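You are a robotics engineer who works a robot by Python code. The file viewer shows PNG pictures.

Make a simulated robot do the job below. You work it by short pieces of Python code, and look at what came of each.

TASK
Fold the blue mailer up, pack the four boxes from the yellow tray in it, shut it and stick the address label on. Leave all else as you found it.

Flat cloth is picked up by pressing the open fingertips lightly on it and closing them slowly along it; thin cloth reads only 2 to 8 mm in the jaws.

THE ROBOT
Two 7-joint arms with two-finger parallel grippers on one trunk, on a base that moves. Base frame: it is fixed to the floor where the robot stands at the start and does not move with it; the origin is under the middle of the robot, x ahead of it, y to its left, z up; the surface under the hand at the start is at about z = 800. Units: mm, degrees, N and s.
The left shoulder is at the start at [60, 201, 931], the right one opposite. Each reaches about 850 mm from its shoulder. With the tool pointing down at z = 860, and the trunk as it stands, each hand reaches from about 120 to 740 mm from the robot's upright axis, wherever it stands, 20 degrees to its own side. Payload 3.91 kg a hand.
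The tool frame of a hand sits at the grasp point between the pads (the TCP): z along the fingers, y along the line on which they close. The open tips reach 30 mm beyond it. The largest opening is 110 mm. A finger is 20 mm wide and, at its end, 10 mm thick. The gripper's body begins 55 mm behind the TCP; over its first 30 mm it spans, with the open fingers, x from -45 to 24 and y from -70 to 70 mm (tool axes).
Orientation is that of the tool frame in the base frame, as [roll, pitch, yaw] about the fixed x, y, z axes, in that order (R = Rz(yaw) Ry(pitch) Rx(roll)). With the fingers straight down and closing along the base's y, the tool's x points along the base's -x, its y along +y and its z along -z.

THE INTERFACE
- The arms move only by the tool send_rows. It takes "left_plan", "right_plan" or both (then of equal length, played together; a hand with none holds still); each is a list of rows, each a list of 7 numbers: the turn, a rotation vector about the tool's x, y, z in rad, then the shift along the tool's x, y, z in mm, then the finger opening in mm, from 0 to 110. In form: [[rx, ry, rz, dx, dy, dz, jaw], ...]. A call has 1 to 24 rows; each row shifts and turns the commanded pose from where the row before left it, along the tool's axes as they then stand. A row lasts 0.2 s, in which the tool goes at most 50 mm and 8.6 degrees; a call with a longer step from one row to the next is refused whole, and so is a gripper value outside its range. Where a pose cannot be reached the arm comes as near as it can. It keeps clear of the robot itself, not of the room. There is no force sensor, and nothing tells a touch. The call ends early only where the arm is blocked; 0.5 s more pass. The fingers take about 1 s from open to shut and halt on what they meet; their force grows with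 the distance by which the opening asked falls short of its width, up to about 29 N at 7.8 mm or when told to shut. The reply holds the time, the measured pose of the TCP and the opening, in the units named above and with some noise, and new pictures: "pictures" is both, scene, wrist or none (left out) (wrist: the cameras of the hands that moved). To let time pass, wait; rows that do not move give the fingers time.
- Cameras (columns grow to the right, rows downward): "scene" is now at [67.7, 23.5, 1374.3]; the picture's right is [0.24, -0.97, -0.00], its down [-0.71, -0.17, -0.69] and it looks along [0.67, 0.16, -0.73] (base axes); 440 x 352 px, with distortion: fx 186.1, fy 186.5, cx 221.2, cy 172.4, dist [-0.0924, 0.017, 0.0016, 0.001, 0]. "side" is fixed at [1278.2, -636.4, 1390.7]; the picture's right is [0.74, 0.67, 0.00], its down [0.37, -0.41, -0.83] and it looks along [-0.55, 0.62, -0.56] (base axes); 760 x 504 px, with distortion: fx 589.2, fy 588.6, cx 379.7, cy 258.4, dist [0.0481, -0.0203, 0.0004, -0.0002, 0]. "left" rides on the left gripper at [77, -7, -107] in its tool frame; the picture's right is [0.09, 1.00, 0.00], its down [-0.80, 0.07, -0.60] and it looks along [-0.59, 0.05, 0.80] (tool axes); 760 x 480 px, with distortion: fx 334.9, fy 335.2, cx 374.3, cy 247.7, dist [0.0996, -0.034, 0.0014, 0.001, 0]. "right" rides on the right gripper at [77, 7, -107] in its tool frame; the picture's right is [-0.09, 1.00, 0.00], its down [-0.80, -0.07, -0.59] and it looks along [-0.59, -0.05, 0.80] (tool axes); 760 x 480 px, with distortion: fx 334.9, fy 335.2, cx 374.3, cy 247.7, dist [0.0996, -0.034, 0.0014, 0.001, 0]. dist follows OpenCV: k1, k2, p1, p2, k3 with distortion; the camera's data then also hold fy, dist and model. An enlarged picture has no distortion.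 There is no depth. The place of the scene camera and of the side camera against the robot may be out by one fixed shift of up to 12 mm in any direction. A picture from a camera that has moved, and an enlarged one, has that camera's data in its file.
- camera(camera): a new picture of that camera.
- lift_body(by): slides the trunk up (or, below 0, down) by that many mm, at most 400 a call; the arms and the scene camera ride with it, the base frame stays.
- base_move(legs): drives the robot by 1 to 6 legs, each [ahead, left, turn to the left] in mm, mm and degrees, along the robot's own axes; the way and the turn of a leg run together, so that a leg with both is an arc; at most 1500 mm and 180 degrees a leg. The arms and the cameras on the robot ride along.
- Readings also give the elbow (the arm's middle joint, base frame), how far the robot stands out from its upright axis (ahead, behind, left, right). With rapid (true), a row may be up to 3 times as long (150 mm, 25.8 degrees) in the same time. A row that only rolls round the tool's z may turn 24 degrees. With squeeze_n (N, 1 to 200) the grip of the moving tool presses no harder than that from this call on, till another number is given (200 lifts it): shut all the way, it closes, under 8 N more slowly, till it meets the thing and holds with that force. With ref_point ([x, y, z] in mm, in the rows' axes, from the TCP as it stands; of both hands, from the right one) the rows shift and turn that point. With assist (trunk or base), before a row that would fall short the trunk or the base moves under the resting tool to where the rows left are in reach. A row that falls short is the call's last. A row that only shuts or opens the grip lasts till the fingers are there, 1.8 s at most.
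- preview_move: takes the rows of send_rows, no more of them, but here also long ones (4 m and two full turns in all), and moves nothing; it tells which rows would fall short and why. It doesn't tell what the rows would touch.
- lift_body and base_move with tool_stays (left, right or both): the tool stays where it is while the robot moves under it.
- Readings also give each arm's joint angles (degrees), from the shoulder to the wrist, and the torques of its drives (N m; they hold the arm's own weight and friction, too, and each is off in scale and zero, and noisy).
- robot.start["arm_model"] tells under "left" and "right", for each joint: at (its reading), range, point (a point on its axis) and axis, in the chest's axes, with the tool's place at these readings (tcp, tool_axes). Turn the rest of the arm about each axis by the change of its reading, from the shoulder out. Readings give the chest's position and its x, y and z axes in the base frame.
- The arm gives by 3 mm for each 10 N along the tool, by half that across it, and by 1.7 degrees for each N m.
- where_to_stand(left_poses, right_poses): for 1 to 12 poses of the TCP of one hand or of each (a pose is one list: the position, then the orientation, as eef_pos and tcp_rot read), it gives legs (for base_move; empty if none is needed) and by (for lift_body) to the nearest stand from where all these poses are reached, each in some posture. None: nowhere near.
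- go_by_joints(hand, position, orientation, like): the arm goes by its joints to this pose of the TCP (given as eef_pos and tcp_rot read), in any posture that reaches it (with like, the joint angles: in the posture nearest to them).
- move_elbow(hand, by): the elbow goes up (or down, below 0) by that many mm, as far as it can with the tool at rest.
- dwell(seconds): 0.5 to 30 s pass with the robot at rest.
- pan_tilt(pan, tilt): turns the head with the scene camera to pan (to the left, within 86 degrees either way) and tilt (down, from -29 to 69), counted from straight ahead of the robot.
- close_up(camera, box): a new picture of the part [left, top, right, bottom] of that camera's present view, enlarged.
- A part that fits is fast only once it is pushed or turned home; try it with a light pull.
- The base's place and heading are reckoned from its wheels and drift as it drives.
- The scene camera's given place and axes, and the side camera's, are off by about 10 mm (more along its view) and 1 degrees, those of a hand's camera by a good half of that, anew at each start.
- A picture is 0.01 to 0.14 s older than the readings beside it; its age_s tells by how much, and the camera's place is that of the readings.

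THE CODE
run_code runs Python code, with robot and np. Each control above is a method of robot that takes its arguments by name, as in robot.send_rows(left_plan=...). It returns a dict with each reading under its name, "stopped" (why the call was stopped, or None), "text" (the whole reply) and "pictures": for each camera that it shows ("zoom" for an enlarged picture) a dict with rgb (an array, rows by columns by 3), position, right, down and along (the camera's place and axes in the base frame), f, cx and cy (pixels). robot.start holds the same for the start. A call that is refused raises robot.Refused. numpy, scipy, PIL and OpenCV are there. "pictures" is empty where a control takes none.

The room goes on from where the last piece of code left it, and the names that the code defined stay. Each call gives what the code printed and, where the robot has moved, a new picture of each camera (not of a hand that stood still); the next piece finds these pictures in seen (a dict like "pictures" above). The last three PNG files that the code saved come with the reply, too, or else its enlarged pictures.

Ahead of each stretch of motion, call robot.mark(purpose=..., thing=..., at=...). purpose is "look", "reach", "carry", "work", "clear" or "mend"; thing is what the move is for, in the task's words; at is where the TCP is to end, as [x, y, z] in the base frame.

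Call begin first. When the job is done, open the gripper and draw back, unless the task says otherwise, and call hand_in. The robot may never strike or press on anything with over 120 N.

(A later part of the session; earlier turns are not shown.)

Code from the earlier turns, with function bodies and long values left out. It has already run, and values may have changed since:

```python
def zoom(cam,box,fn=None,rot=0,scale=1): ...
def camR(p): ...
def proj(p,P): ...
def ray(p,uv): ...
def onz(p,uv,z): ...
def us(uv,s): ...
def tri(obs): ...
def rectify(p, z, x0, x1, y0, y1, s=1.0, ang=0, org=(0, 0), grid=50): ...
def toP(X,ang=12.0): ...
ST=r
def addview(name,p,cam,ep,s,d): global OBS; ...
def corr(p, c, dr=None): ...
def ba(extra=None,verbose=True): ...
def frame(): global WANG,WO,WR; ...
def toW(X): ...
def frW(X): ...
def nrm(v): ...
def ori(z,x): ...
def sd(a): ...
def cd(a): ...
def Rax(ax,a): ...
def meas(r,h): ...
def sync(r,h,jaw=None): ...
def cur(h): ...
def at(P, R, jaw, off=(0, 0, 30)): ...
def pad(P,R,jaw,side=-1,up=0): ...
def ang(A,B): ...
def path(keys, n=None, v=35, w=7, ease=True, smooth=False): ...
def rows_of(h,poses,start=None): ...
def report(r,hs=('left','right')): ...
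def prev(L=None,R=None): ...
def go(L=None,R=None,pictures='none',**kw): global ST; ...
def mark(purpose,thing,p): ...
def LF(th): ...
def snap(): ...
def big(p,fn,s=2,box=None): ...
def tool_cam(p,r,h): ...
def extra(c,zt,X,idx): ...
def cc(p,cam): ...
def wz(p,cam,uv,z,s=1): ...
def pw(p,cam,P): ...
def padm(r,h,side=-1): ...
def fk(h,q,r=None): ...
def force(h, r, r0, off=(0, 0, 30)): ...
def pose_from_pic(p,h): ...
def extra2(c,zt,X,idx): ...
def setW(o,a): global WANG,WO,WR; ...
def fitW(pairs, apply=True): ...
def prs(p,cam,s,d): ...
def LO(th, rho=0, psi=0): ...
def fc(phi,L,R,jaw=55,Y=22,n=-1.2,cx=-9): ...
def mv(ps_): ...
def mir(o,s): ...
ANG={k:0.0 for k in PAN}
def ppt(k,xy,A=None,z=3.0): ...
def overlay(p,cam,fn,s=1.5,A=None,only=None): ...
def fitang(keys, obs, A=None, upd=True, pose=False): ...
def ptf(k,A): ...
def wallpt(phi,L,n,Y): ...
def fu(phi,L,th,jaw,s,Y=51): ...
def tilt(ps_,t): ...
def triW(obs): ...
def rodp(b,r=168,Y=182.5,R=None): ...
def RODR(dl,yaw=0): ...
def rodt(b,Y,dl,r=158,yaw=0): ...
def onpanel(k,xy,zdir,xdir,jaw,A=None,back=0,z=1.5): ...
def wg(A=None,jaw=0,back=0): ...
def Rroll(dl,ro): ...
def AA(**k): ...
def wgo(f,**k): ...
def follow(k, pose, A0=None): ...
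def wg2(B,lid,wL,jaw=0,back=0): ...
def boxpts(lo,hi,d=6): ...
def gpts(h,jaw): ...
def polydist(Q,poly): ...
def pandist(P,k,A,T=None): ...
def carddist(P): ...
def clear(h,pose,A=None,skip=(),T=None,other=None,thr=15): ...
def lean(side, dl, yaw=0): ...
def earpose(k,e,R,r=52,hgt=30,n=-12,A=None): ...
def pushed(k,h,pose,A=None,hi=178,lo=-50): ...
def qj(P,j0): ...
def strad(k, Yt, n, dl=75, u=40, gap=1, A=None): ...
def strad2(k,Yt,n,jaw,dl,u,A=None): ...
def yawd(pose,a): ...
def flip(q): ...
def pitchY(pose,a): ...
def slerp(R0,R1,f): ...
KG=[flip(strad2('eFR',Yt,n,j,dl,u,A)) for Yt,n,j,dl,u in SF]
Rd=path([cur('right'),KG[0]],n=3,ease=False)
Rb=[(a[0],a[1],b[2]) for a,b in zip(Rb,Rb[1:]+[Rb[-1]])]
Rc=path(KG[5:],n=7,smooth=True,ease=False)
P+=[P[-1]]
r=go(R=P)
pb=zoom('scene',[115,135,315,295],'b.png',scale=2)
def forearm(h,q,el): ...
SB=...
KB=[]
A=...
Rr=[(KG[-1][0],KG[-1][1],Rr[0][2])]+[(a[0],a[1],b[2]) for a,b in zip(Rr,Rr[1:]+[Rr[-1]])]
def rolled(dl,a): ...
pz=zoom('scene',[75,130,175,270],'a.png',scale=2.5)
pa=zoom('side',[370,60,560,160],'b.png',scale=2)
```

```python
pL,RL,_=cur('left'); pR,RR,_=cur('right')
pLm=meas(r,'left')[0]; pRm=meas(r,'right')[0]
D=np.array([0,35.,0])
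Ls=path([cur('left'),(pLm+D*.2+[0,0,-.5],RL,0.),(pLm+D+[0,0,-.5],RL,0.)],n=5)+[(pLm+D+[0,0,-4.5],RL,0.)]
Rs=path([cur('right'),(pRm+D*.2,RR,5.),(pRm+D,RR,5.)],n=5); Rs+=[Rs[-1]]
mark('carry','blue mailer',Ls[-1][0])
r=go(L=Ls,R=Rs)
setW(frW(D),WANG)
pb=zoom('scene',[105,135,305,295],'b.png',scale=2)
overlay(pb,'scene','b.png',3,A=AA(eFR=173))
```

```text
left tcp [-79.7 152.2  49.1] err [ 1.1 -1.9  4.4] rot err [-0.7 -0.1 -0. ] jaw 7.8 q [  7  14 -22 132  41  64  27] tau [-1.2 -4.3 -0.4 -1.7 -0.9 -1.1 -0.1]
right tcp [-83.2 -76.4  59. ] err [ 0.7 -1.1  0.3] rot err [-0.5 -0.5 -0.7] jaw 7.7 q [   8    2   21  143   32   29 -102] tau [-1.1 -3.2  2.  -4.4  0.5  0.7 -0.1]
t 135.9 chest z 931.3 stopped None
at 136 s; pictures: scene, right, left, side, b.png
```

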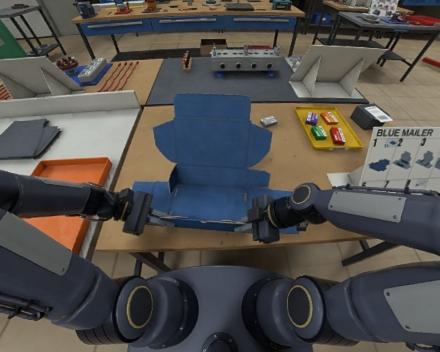

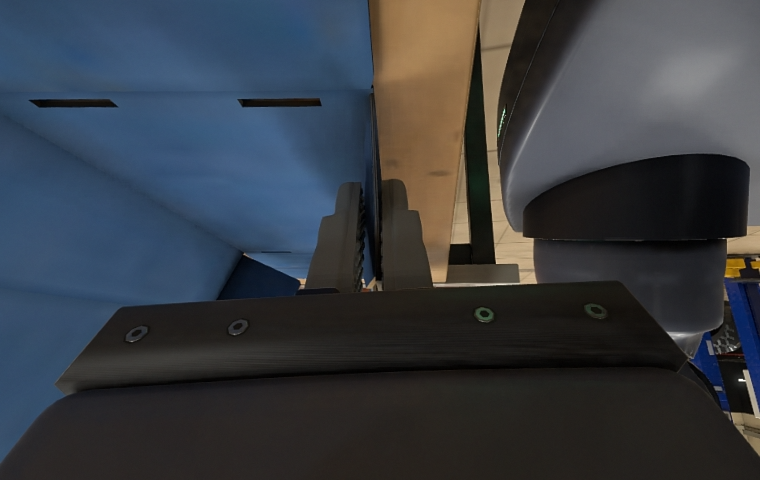

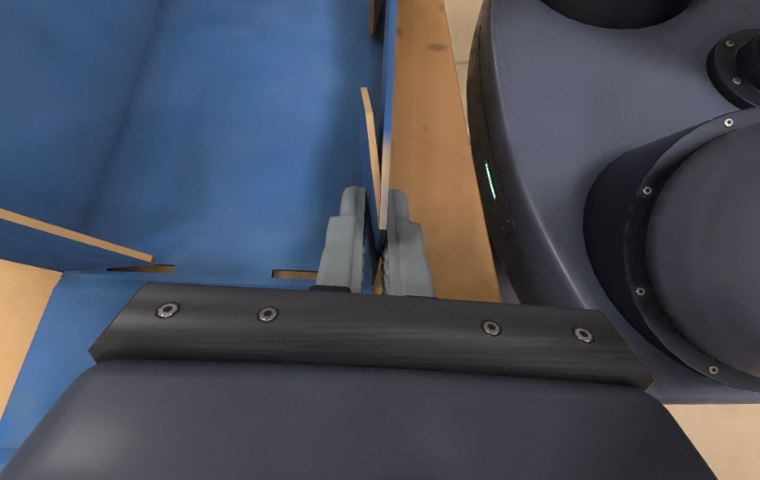

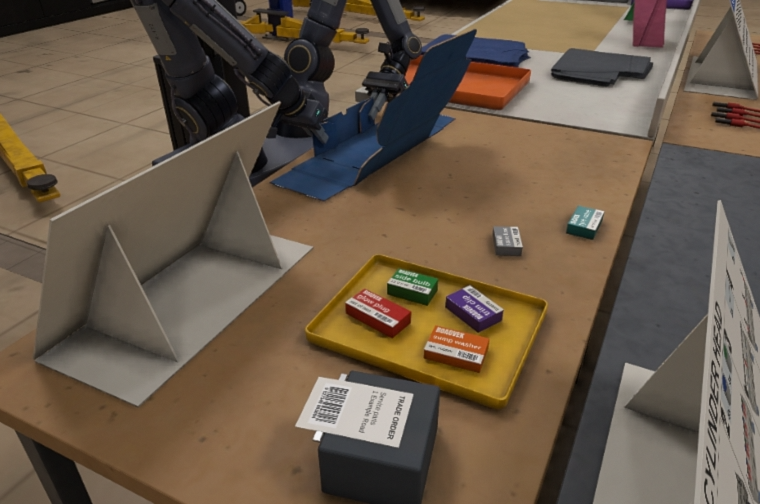

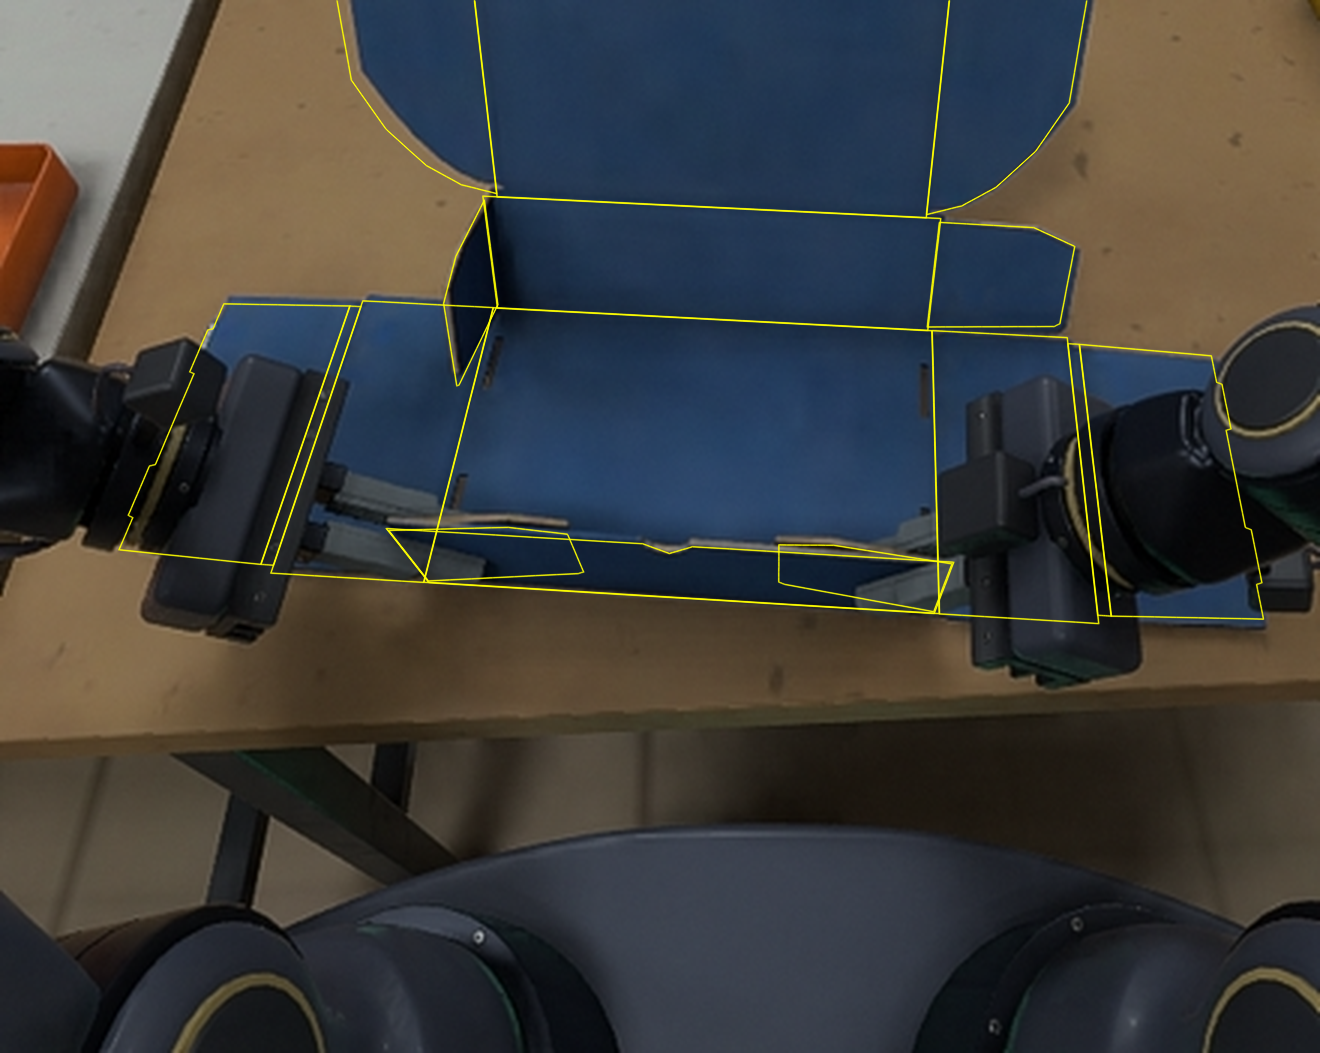

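```python
pa=zoom('side',[255,0,555,230],'a.png',scale=2)
setW(frW([1.2,-2.5,0]),WANG-0.3)
overlay(pa,'side','a.png',2,A=AA(eFR=173))
```

```text
at 136 s; pictures: a.png
```

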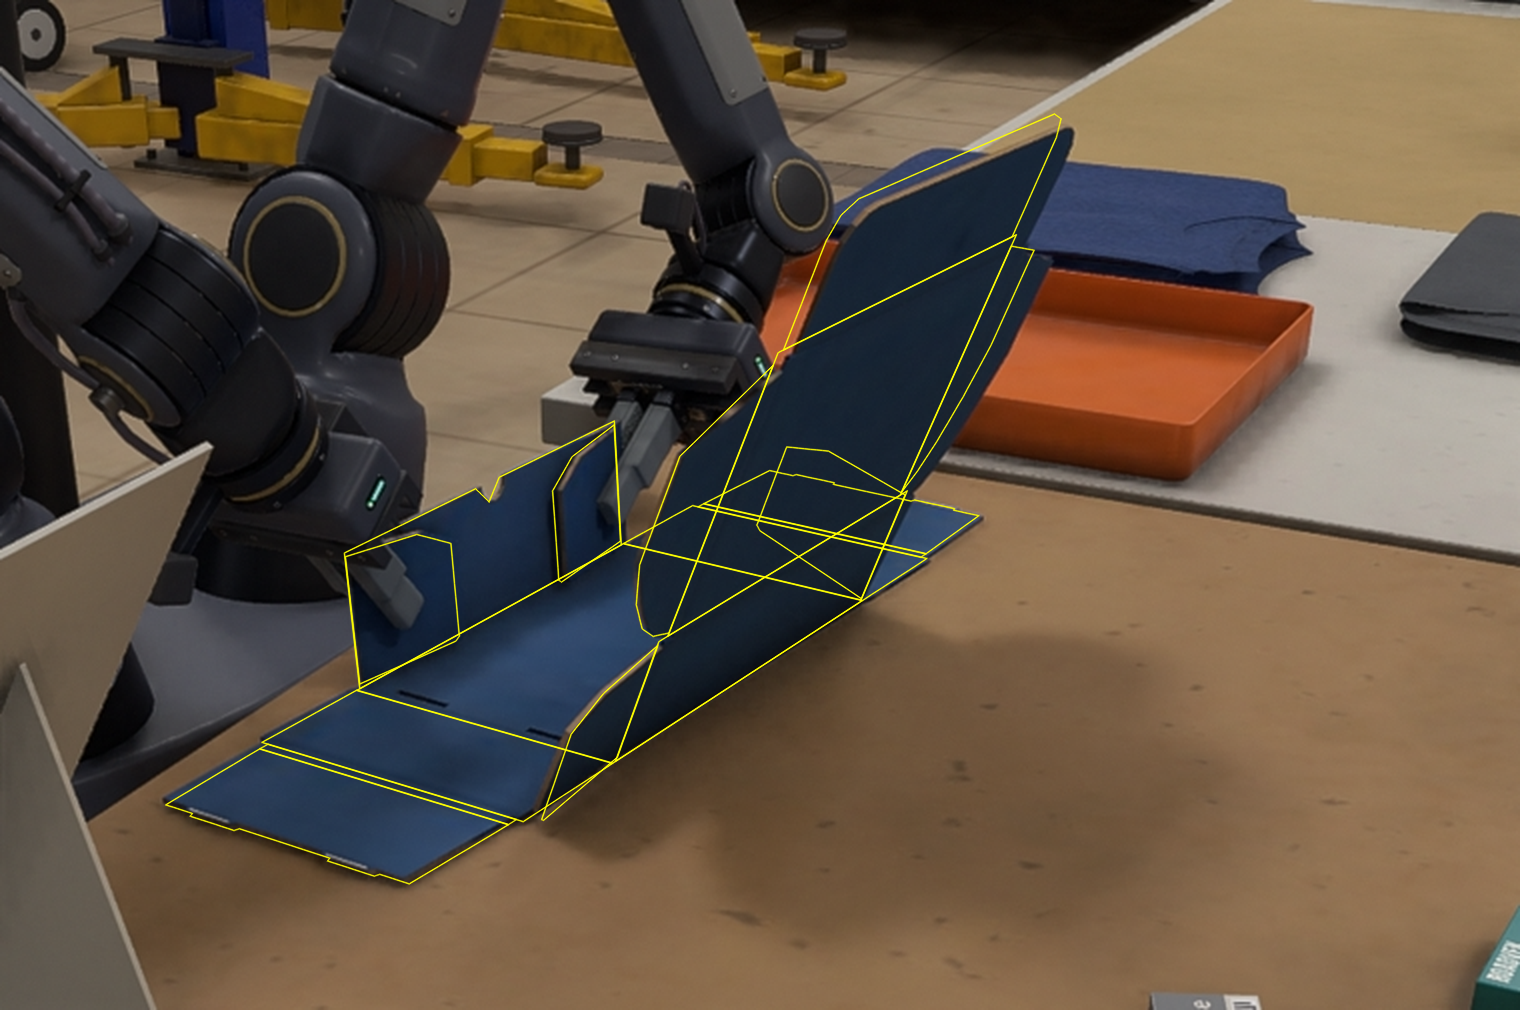

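```python
ANG.update(B=68.5,lid=-2,eBR=-3,eFR=173,eFL=173)
SB=[(182,-22,0,50,32,69),(179,0,3,51,32,75),(172,17,18,55,38,76),(157,31,42,60,44,76),(132,38,53,69,48,76),(110,33,44,75,50,76),(97,22,28,78,50,78),(92,10,14,78,50,81),(90,3.5,0,78,50,84)]
KB=[]
for Yt,n,j,dl,u,B in SB:
    A=AA(B=B,eFR=90); q=strad2('eBR',Yt,n,j if j or n<0 else 7,dl,u,A); KB.append((q[0],q[1],float(j)))
Rr=path(KG[::-1][:5],n=6,smooth=True,ease=False)
Rr=[(cur('right')[0],cur('right')[1],Rr[0][2])]+[(a[0],a[1],b[2]) for a,b in zip(Rr,Rr[1:]+[Rr[-1]])]
def rolled(dl,a): return lean('R',dl)@Rax((0,0,1),a)
t1=at((-62,-172,52),rolled(36,-172),44)
t2=at((-20,-212,80),rolled(32,-135),30)
t3=at((45,-232,84),rolled(34,-80),12)
t4=at((108,-228,70),rolled(44,-30),0)
t5=at((124,-205,46),KB[0][1]@Rax((0,0,1),-8),0)
Rt=path([Rr[-1],t1,t2,t3,t4,t5,KB[0]],w=8.2,smooth=True,ease=False)
print(len(Rt))
A=AA(eFR=88)
for q in Rt: print(np.round(q[0]+30*q[1][:,2]),round(q[2]),clear('right',q,A,thr=20),forearm('right',q,np.array([-130,-420,380.])))
Rb=path(KB[:5],n=7,smooth=True,ease=False); Rc=path(KB[4:],n=7,smooth=True,ease=False)
prev(R=Rr+Rt+Rb+Rc)
```

```text
25
[ -64. -166.   49.] 45 [] 161.2
[ -56. -182.   59.] 42 [] 150.6
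[ -47. -193.   67.] 39 [] 143.0
[ -38. -201.   73.] 36 [] 135.8
[ -28. -207.   78.] 33 [] 128.7
[ -19. -212.   80.] 30 [] 120.9
[ -10. -217.   81.] 27 [] 110.7
[  -0. -221.   82.] 24 [] 100.6
[   9. -225.   83.] 21 [] 90.8
[  19. -228.   83.] 19 [] 81.4
[  28. -230.   84.] 16 [] 72.7
[  38. -232.   84.] 14 [] 64.7
[  48. -232.   84.] 11 [] 56.2
[  58. -231.   83.] 9 [(37.3, 'wrist', 'card')] 44.2
[  69. -231.   82.] 6 [(25.9, 'wrist', 'card')] 32.4
[  80. -230.   79.] 4 [(15.5, 'wrist', 'card')] 21.9
[  91. -229.   76.] 2 [(6.6, 'wrist', 'card')] 13.3
[ 100. -229.   73.] 1 [(1.6, 'wrist', 'card')] 6.9
[ 108. -228.   70.] 0 [(-2.3, 'wrist', 'card')] 2.5
[ 113. -227.   67.] 0 [(0.2, 'wrist', 'card')] -0.6
[ 117. -224.   63.] 0 [(6.1, 'wrist', 'card')] -2.1
[ 121. -219.   59.] 0 [(16.5, 'f-', 'eBR'), (18.5, 'f+', 'eBR'), (18.8, 'wrist', 'card')] -2.5
[ 124. -213.   54.] 0 [(9.9, 'f-', 'eBR'), (15.6, 'f+', 'eBR'), (34.3, 'wrist', 'card')] -1.4
[ 124. -205.   46.] 0 [(5.1, 'f-', 'eBR'), (14.9, 'f+', 'eBR')] 1.0
[ 115. -182.   25.] 0 [(0.6, 'f-', 'eBR'), (14.3, 'f+', 'table'), (14.5, 'f+', 'eBR'), (17.8, 'f-', 'table')] 18.9
preview 46 every row is in reach
at 136 s; pictures: scene, side
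```

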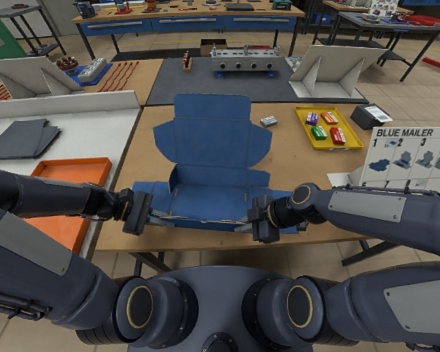

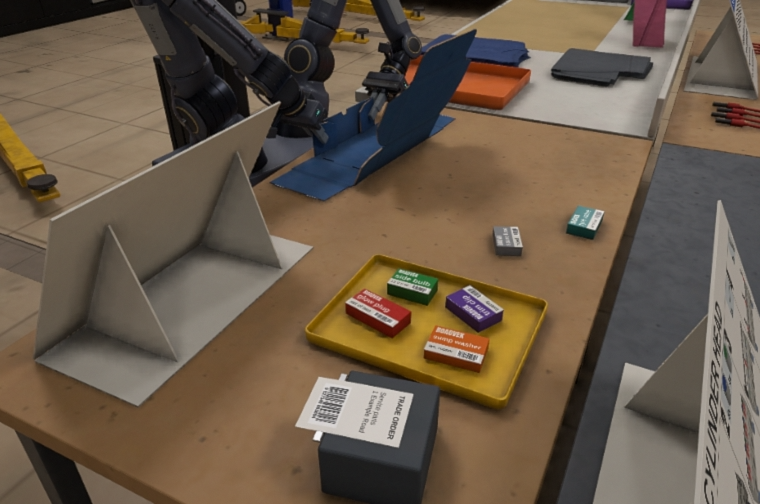

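```python
def rz(q,a): return at(q[0]+30*q[1][:,2],q[1]@Rax((0,0,1),a),q[2])
A=AA(B=69,eFR=90); KB[0]=rz(strad2('eBR',178,-26,0,46,36,A),-20)
A=AA(B=74,eFR=90); KB[1]=rz(strad2('eBR',177,0,3,49,34,A),-8)
t1=at((-62,-170,52),rolled(35,-172),44)
t2=at((-20,-195,80),rolled(28,-138),30)
t3=at((45,-203,86),rolled(26,-90),12)
t4=at((112,-203,80),rolled(33,-48),0)
t5=at((130,-194,56),rolled(41,-28),0)
Rt=path([Rr[-1],t1,t2,t3,t4,t5,KB[0]],w=8.2,smooth=True,ease=False)
print(len(Rt))
Rb=path(KB[:5],n=7,smooth=True,ease=False); Rc=path(KB[4:],n=7,smooth=True,ease=False)
A=AA(eFR=88)
for q in Rt[8:]: print(np.round(q[0]+30*q[1][:,2]),round(q[2]),clear('right',q,A,thr=22),forearm('right',q,np.array([-130,-420,380.])))
for q in Rb:
    A=AA(eFR=88,B=80,eBR=150); print(np.round(q[0]+30*q[1][:,2]),round(q[2]),clear('right',q,A,[('f+','eBR'),('f-','eBR')],thr=22),forearm('right',q,np.array([-130,-420,380.])))
prev(R=Rr+Rt+Rb+Rc)
```

```text
23
[  16. -200.   85.] 19 [] 124.8
[  27. -201.   86.] 16 [] 118.9
[  38. -202.   86.] 14 [] 113.0
[  50. -203.   86.] 11 [] 105.0
[  63. -203.   86.] 8 [] 93.8
[  77. -203.   85.] 5 [] 83.2
[  91. -204.   84.] 2 [] 73.7
[ 103. -203.   82.] 1 [] 65.5
[ 113. -203.   80.] 0 [(20.3, 'f-', 'eBR'), (21.9, 'f+', 'eBR')] 58.3
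[ 122. -200.   73.] 0 [(13.8, 'f-', 'eBR'), (16.3, 'f+', 'eBR'), (18.4, 'body', 'wR')] 47.7
[ 129. -196.   62.] 0 [(5.3, 'f-', 'eBR'), (12.4, 'f+', 'eBR')] 40.3
[ 129. -193.   52.] 0 [(4.4, 'f-', 'eBR'), (12.7, 'f+', 'eBR')] 35.7
[ 126. -188.   43.] 0 [(4.1, 'f-', 'eBR'), (12.9, 'f+', 'eBR')] 32.3
[ 124. -184.   35.] 0 [(2.8, 'f-', 'eBR'), (13.9, 'f+', 'eBR')] 30.0
[ 120. -178.   27.] 0 [(2.2, 'f-', 'eBR'), (15.4, 'cam', 'wR'), (15.5, 'f+', 'eBR'), (18.7, 'f+', 'table'), (19.8, 'f-', 'table')] 28.3
[ 104. -177.   32.] 1 [] 29.2
[  94. -177.   35.] 3 [] 29.9
[  87. -175.   38.] 8 [] 27.0
[  84. -172.   42.] 18 [(35.8, 'wrist', 'card')] 24.9
[  83. -158.   48.] 41 [] 28.7
[  83. -145.   50.] 50 [(20.5, 'f+', 'B')] 32.8
[  83. -132.   52.] 53 [(16.2, 'f+', 'B')] 37.0
preview 44 every row is in reach
at 136 s; pictures: scene, side
```

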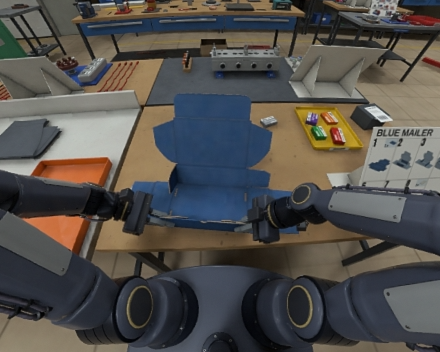

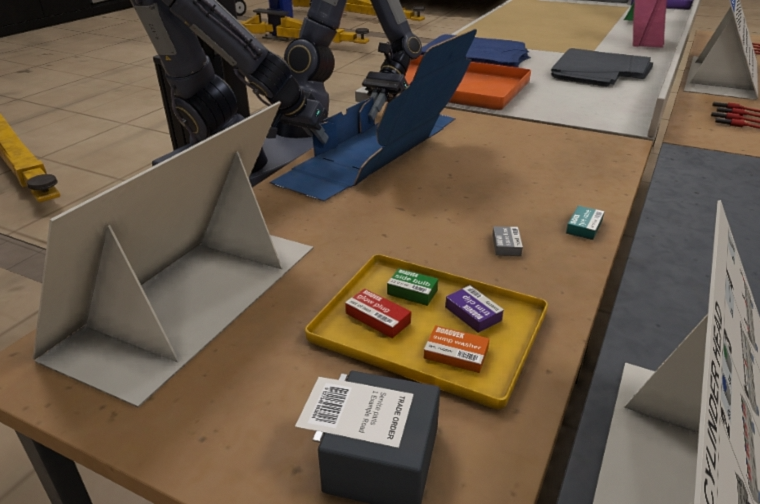

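```python
t5=at((134,-194,56),rolled(41,-28),0)
KB[0]=(KB[0][0]+[2,0,0],KB[0][1],0.)
Rt=path([Rr[-1],t1,t2,t3,t4,t5,KB[0]],w=8.2,smooth=True,ease=False)
P=qj(Rr+Rt[:17],5)
print(len(Rt),[round(q[2]) for q in P])
mark('reach','rear right ear of the blue mailer',P[-1][0])
r=go(R=P)
print('elbow',toW(ST['right_elbow']))
pb=zoom('scene',[105,105,345,295],'b.png',scale=2)
pr=robot.camera(camera='right')['pictures']['right']; pl=robot.camera(camera='left')['pictures']['left']
ANG['eFR']=88
overlay(pb,'scene','b.png',3); overlay(pr,'right','a.png',1.5)
```

```text
23 [16, 26, 36, 42, 46, 46, 46, 46, 42, 39, 35, 32, 29, 26, 22, 19, 19, 14, 14, 8, 8, 2, 2, 2]
left tcp [-81.3 121.2  48.2] err [ 1.4 -0.   3.5] rot err [-0.7 -0.1 -0.4] jaw 7.0 q [  7  14 -22 132  41  64  26] tau [-2.  -5.3  0.3 -2.4 -0.3 -1.2 -0. ]
right tcp [ 112.9 -219.1  106.6] err [-0.2  0.2  1.8] rot err [-0.2 -0.1 -0. ] jaw 3.0 q [16 20 12 98 11 61 36] tau [ -3.5 -10.7   3.   -5.2   0.5   0.    0.2]
t 142.5 chest z 931.4 stopped None
elbow [-159.  -385.2  420.1]
at 143 s; pictures: scene, right, side, b.png, a.png
```

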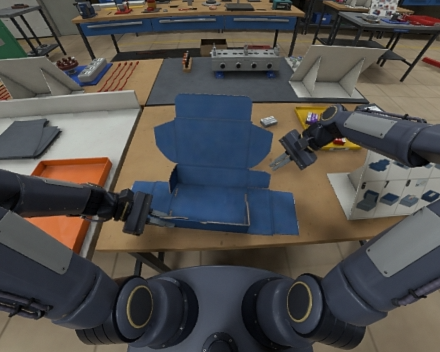

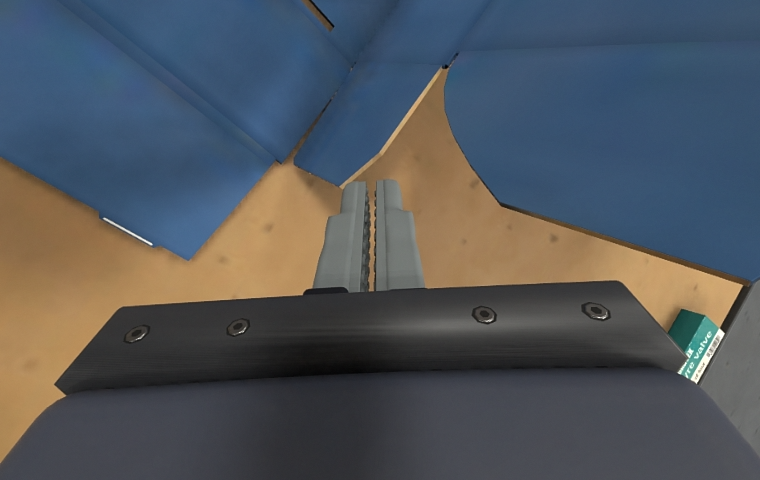

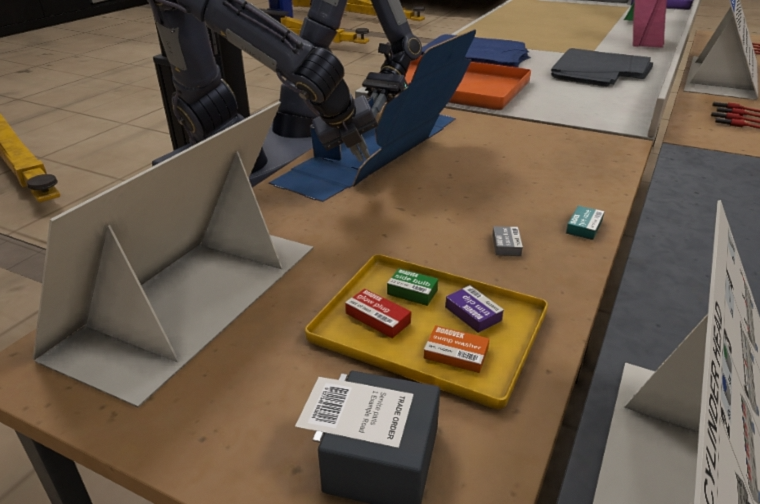

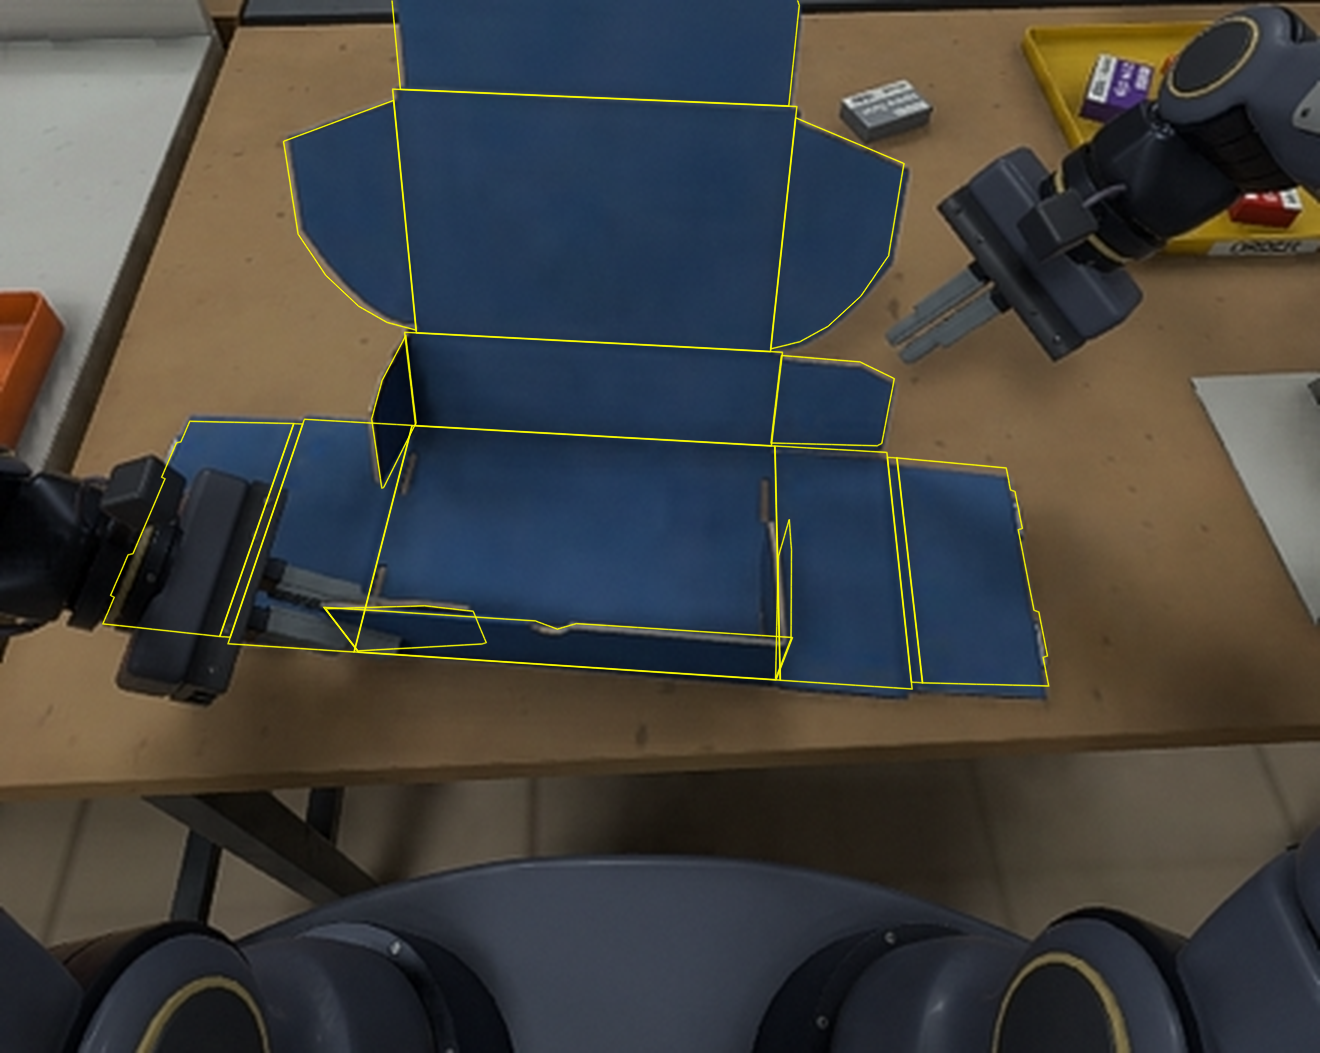

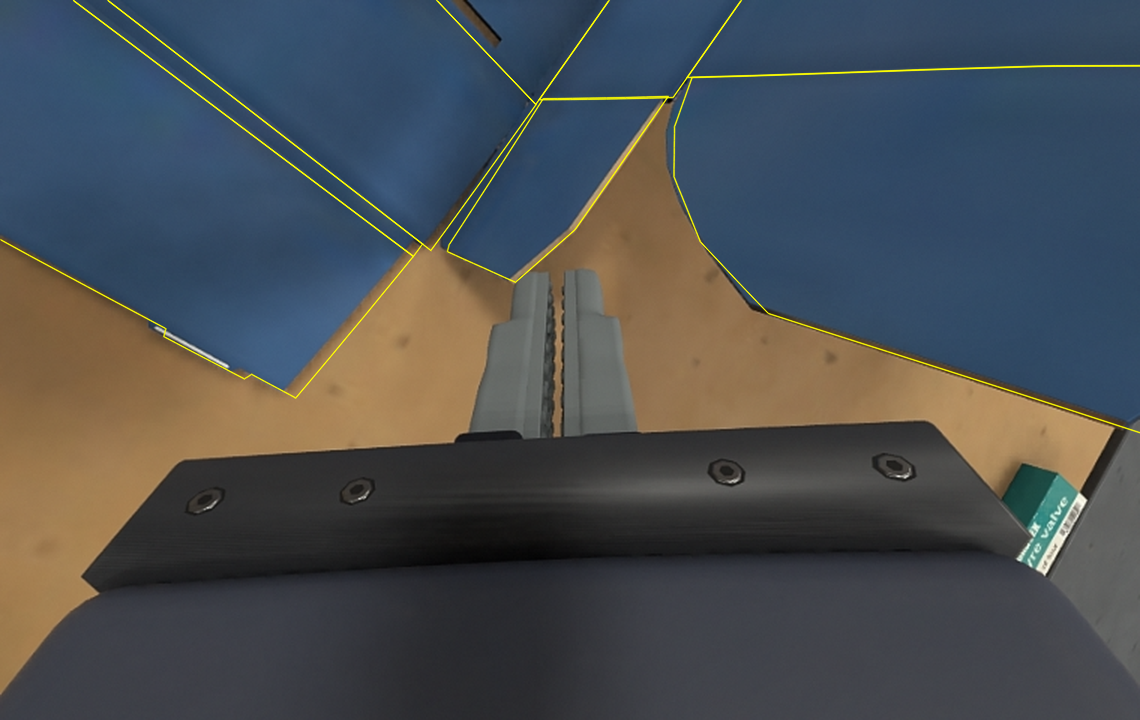

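```python
def turnW(a,about,d=(0,0,0)):
    Q=Rax((0,0,1),a); c=np.array(about,float); setW(frW(c-Q@c+np.array(d,float)),WANG+a)
turnW(-0.6,(-80,120,0)); ANG['eFR']=95
Rd=path([cur('right'),t5,KB[0]],w=8.2,n=5,smooth=True,ease=False)
Rb=path(KB[:5],n=8,smooth=True,ease=False); Rb=[(a[0],a[1],b[2]) for a,b in zip(Rb,Rb[1:]+[Rb[-1]])]
Rc=path(KB[4:],n=8,smooth=True,ease=False)
P=qj(Rd+Rb+Rc,2); P+=[P[-1]]
print([round(q[2],1) for q in P])
for q in Rd: print(np.round(q[0]+30*q[1][:,2]),clear('right',q,thr=12))
mark('work','rear right ear of the blue mailer',P[-1][0])
r=go(R=P)
print('elbow',toW(ST['right_elbow']))
pa=zoom('side',[255,0,555,230],'a.png',scale=2)
pb=zoom('scene',[105,105,345,295],'b.png',scale=2)
```

```text
[2, 2, 2, 2, 2, 2, 5.5, 12.7, 26.6, 43.8, 50.4, 50.4, 50.4, 50.4, 50.4, 44.3, 37.0, 27.3, 18.2, 9.1, 0.0, 0.0]
[ 128. -198.   69.] [(10.4, 'f-', 'eBR')]
[ 134. -195.   58.] [(8.5, 'f-', 'eBR'), (39.1, 'wrist', 'card')]
[ 132. -191.   47.] [(7.9, 'f-', 'eBR')]
[ 128. -185.   37.] [(6.8, 'f-', 'eBR')]
[ 122. -178.   27.] [(4.1, 'f-', 'eBR')]
Traceback (most recent call last):
  File "code108", line 11, in <module>
    r=go(R=P)
  File "code13", line 62, in go
    r=robot.send_rows(pictures=pictures,**a,**kw); ST=r
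Refused: row 1 steps farther than a row can; nothing moved
at 143 s; pictures: scene, side
```

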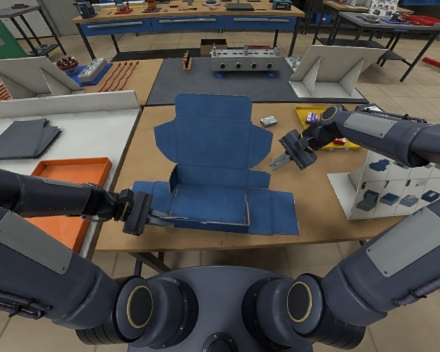

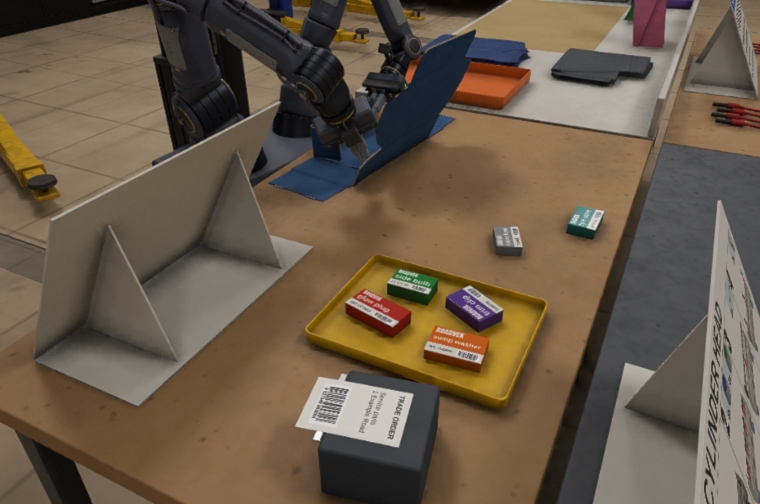

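```python
def steps(h,P):
    a=[cur(h)]+list(P); return round(max(ang(x[1],y[1]) for x,y in zip(a,a[1:])),1),round(max(np.linalg.norm(x[0]-y[0]) for x,y in zip(a,a[1:])),1)
Rd=path([cur('right'),t5,KB[0]],w=8.2,n=6,smooth=True,ease=False)
P=qj(Rd+Rb+Rc,2); P+=[P[-1]]
print(steps('right',P))
mark('work','rear right ear of the blue mailer',P[-1][0])
r=go(R=P)
print('elbow',toW(ST['right_elbow']))
pa=zoom('side',[255,0,555,230],'a.png',scale=2)
pb=zoom('scene',[105,105,345,295],'b.png',scale=2)
```

```text
(np.float64(8.1), np.float64(16.2))
left tcp [-81.3 120.6  47.2] err [ 1.5 -0.6  2.5] rot err [-0.6 -0.3  0.3] jaw 7.7 q [  7  14 -22 132  41  64  26] tau [-2.4 -5.2  0.7 -1.5 -0.3 -0.5 -0.1]
right tcp [  89.1 -119.8   59.8] err [ 0.7 -0.4  0.9] rot err [0.2 0.1 0.8] jaw 6.5 q [ 26  39  16 110  56  62  44] tau [ -4.6 -11.6   4.5  -3.2   1.    0.9   0.1]
t 147.2 chest z 931.5 stopped None
elbow [ -71.7 -423.5  349.1]
at 147 s; pictures: scene, right, side, a.png, b.png
```

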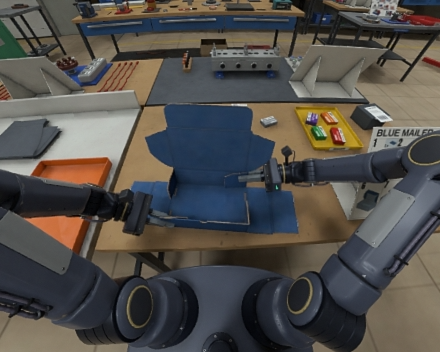

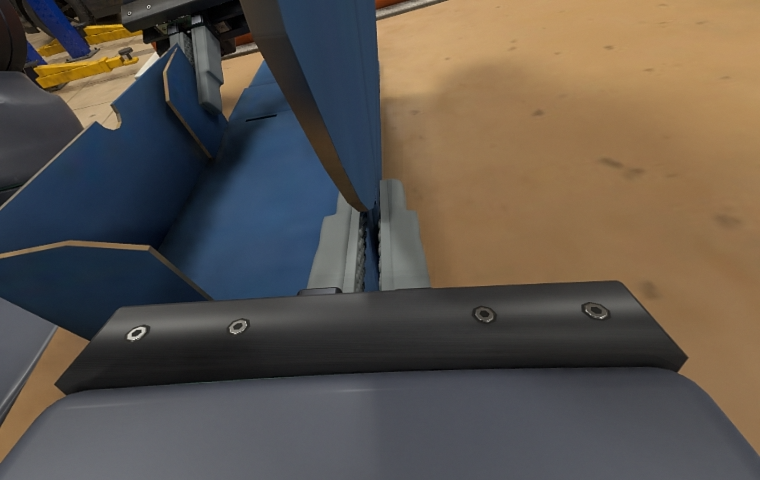

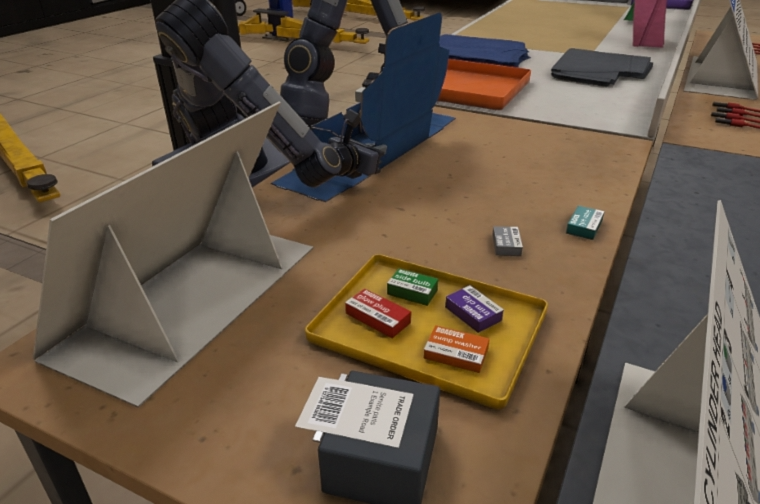

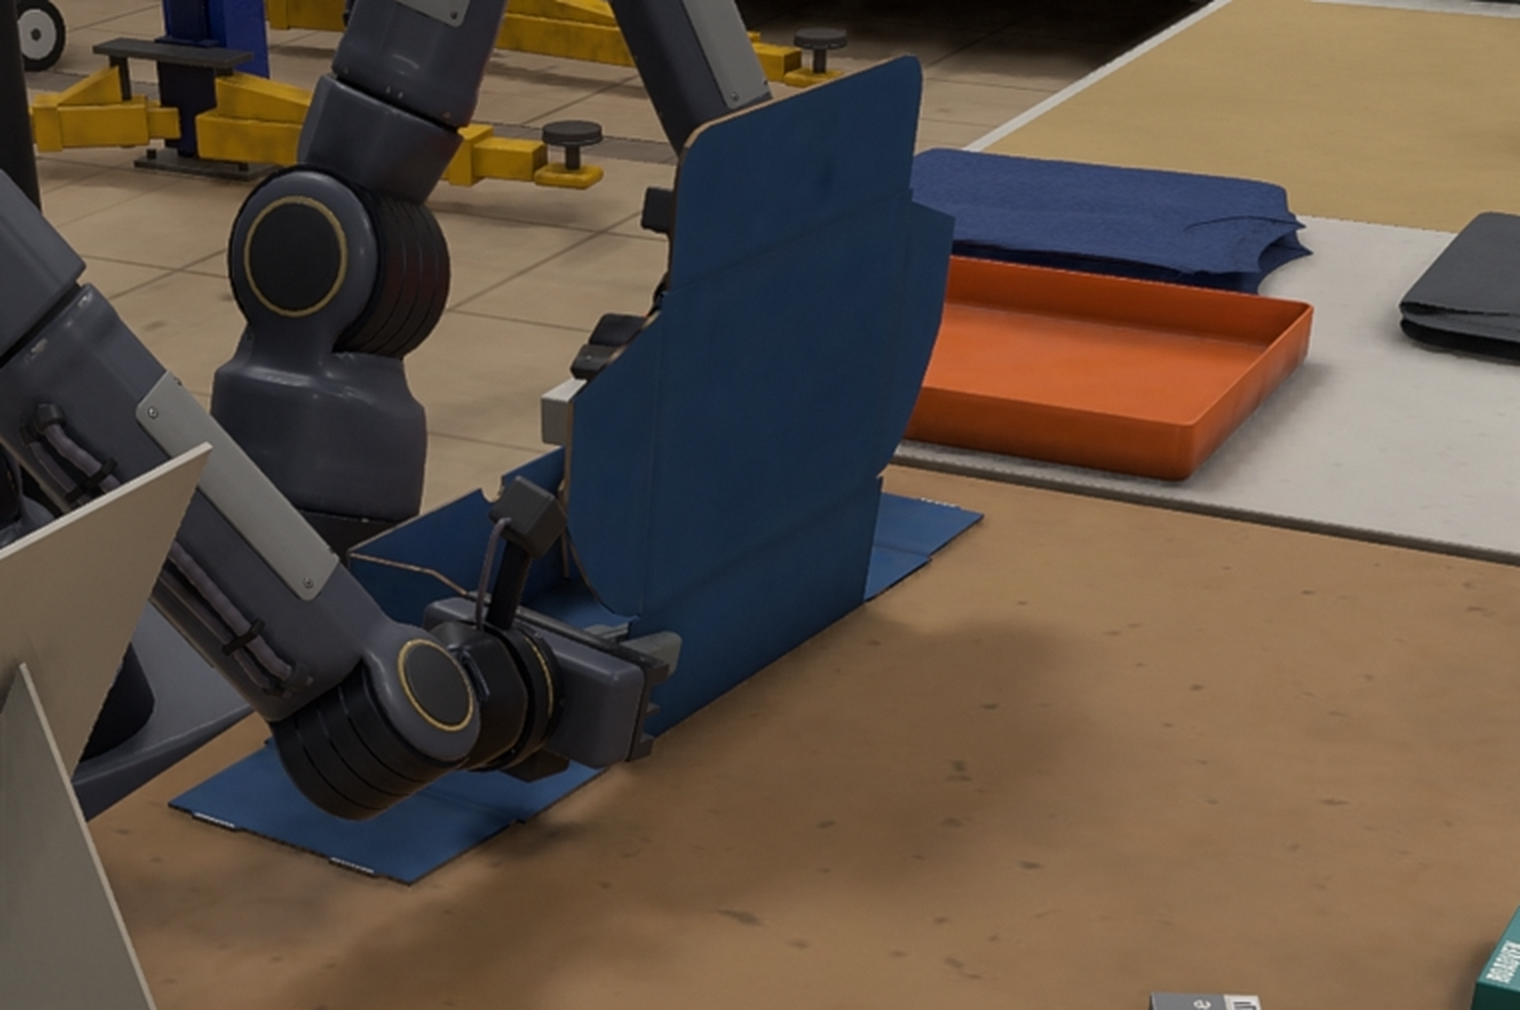

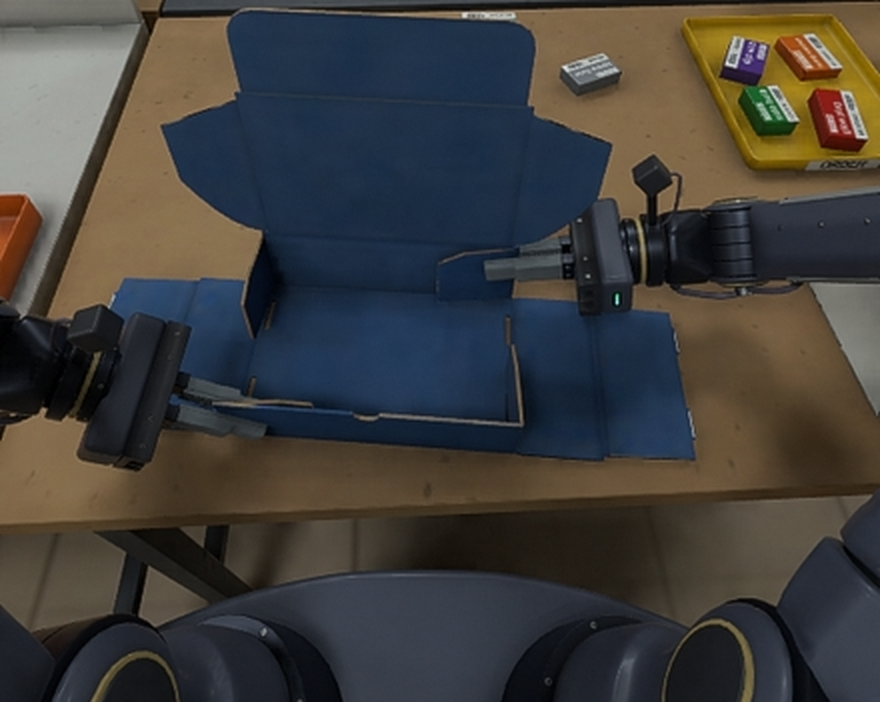

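```python
pz=zoom('scene',[75,130,175,270],scale=2.5); pz2=zoom('side',[370,60,560,160],scale=2)
print(triW([(pz,'scene',2.5,(463,172)),(pz2,'side',2,(1058,402))]),triW([(pz,'scene',2.5,(490,213)),(pz2,'side',2,(1048,503))]))
print(wz(pz,'scene',(212,748),48,2.5),wz(pz,'scene',(400,330),48,2.5))
ANG.update(B=84,lid=0,eBR=174)
overlay(pb,'scene','b.png',3)
def sideR(side,dl):
    s=1 if side=='L' else -1
    return ori((0,-s*sd(dl),-cd(dl)),(-1,0,0))
# profile of the pushing finger (distance from pad, tool z)
_PF=np.array([(0,30),(0,5),(10,5)]+[(5+5*cd(a),25+5*sd(a)) for a in range(0,91,15)],float)
def sidepose(side,o,s,dl,jaw,l=38,X=0,i=None):
    sy=1 if side=='L' else -1
    A=AA(**{'o'+side:o,'s'+side:s,'i'+side:s if i is None else i}); Rp,t=ptf('i'+side,A)
    R=sideR(side,dl); fs=-sy   # which finger is the inner one
    C=Rp@np.array([X,sy*(212+l),0])+t; n=-Rp[:,2]
    ref=np.array([0,fs*(jaw/2+5),25.]); prof=np.c_[np.zeros(len(_PF)),fs*(jaw/2+_PF[:,0]),_PF[:,1]]
    d=-(((prof-ref)@R.T)@n)[[0]+list(range(3,len(_PF)))].min()
    return (C+n*d-R@ref,R,float(jaw)),A
SS=[(22,8,53,0),(42,10,53,0),(60,13,51,12),(76,17,46,34),(88,24,40,52),(90,35,31,54),(90,45,23,50),(90,60,13,39),(90,75,5,25),(90,90,0,12.5)]
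for o,s_,dl,j in SS:
    q,A=sidepose('L',o,s_,dl,j); A['eFL']=92
    print((o,s_),np.round(q[0]),'f+',np.round(padm.__globals__['np'].array(q[0]+q[1]@[0,j/2,30])),'f-',np.round(q[0]+q[1]@[0,-j/2,30]),clear('left',q,A,thr=14))
```

```text
(array([152.6, 414.9,  39.9]), array([1.1, 1.1])) (array([151.6, 416.2,   2.1]), array([0.5, 0.5]))
[[-193.6  362.3   48. ]] [[ 27.6 389.1  48. ]]
(22, 8) [  0. 263.  63.] f+ [  0. 239.  45.] f- [  0. 239.  45.] [(-0.2, 'f-', 'iL'), (9.9, 'f+', 'iL')]
(42, 10) [  0. 237. 101.] f+ [  0. 213.  83.] f- [  0. 213.  83.] [(-1.3, 'f-', 'iL'), (7.4, 'f+', 'iL')]
(60, 13) [  0. 206. 121.] f+ [  0. 186.  97.] f- [  0. 179. 107.] [(-0.9, 'f-', 'iL'), (12.9, 'f+', 'iL')]
(76, 17) [  0. 174. 125.] f+ [  0. 164.  92.] f- [  0. 141. 116.] [(-1.4, 'f-', 'iL')]
(88, 24) [  0. 146. 118.] f+ [  0. 147.  78.] f- [  0. 107. 112.] [(-0.3, 'f-', 'iL'), (13.3, 'f+', 'oL'), (13.6, 'f+', 'sL')]
(90, 35) [  0. 132. 112.] f+ [  0. 140.  72.] f- [  0.  93. 100.] [(0.0, 'f-', 'iL'), (8.6, 'f+', 'oL'), (11.1, 'f+', 'eBL'), (12.0, 'f+', 'sL')]
(90, 45) [  0. 123. 106.] f+ [  0. 134.  69.] f- [ 0. 88. 88.] [(0.0, 'f-', 'iL'), (3.1, 'f+', 'oL'), (5.0, 'f+', 'eBL'), (8.3, 'f+', 'sL'), (9.2, 'f+', 'eFL')]
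(90, 60) [  0. 114.  92.] f+ [  0. 126.  59.] f- [ 0. 88. 67.] [(-1.3, 'f+', 'oL'), (-0.3, 'f+', 'eBL'), (-0.0, 'f-', 'iL'), (0.8, 'f+', 'eFL'), (1.3, 'f+', 'sL'), (8.9, 'f+', 'iL')]
(90, 75) [  0. 114.  77.] f+ [  0. 124.  47.] f- [ 0. 99. 49.] [(-1.5, 'f+', 'oL'), (-1.4, 'f+', 'eFL'), (-0.5, 'f+', 'eBL'), (-0.5, 'f+', 'sL'), (-0.0, 'f-', 'iL'), (5.1, 'f+', 'iL')]
(90, 90) [  0. 125.  68.] f+ [  0. 131.  38.] f- [  0. 118.  38.] [(-0.0, 'f+', 'oL'), (0.0, 'f-', 'iL'), (1.5, 'f+', 'sL'), (1.5, 'f-', 'sL'), (1.7, 'f+', 'eBL'), (3.8, 'f-', 'eFL'), (5.6, 'f+', 'eFL'), (7.8, 'f-', 'eBL'), (9.5, 'f+', 'iL'), (9.5, 'f-', 'oL')]
at 147 s; pictures: b.png
```

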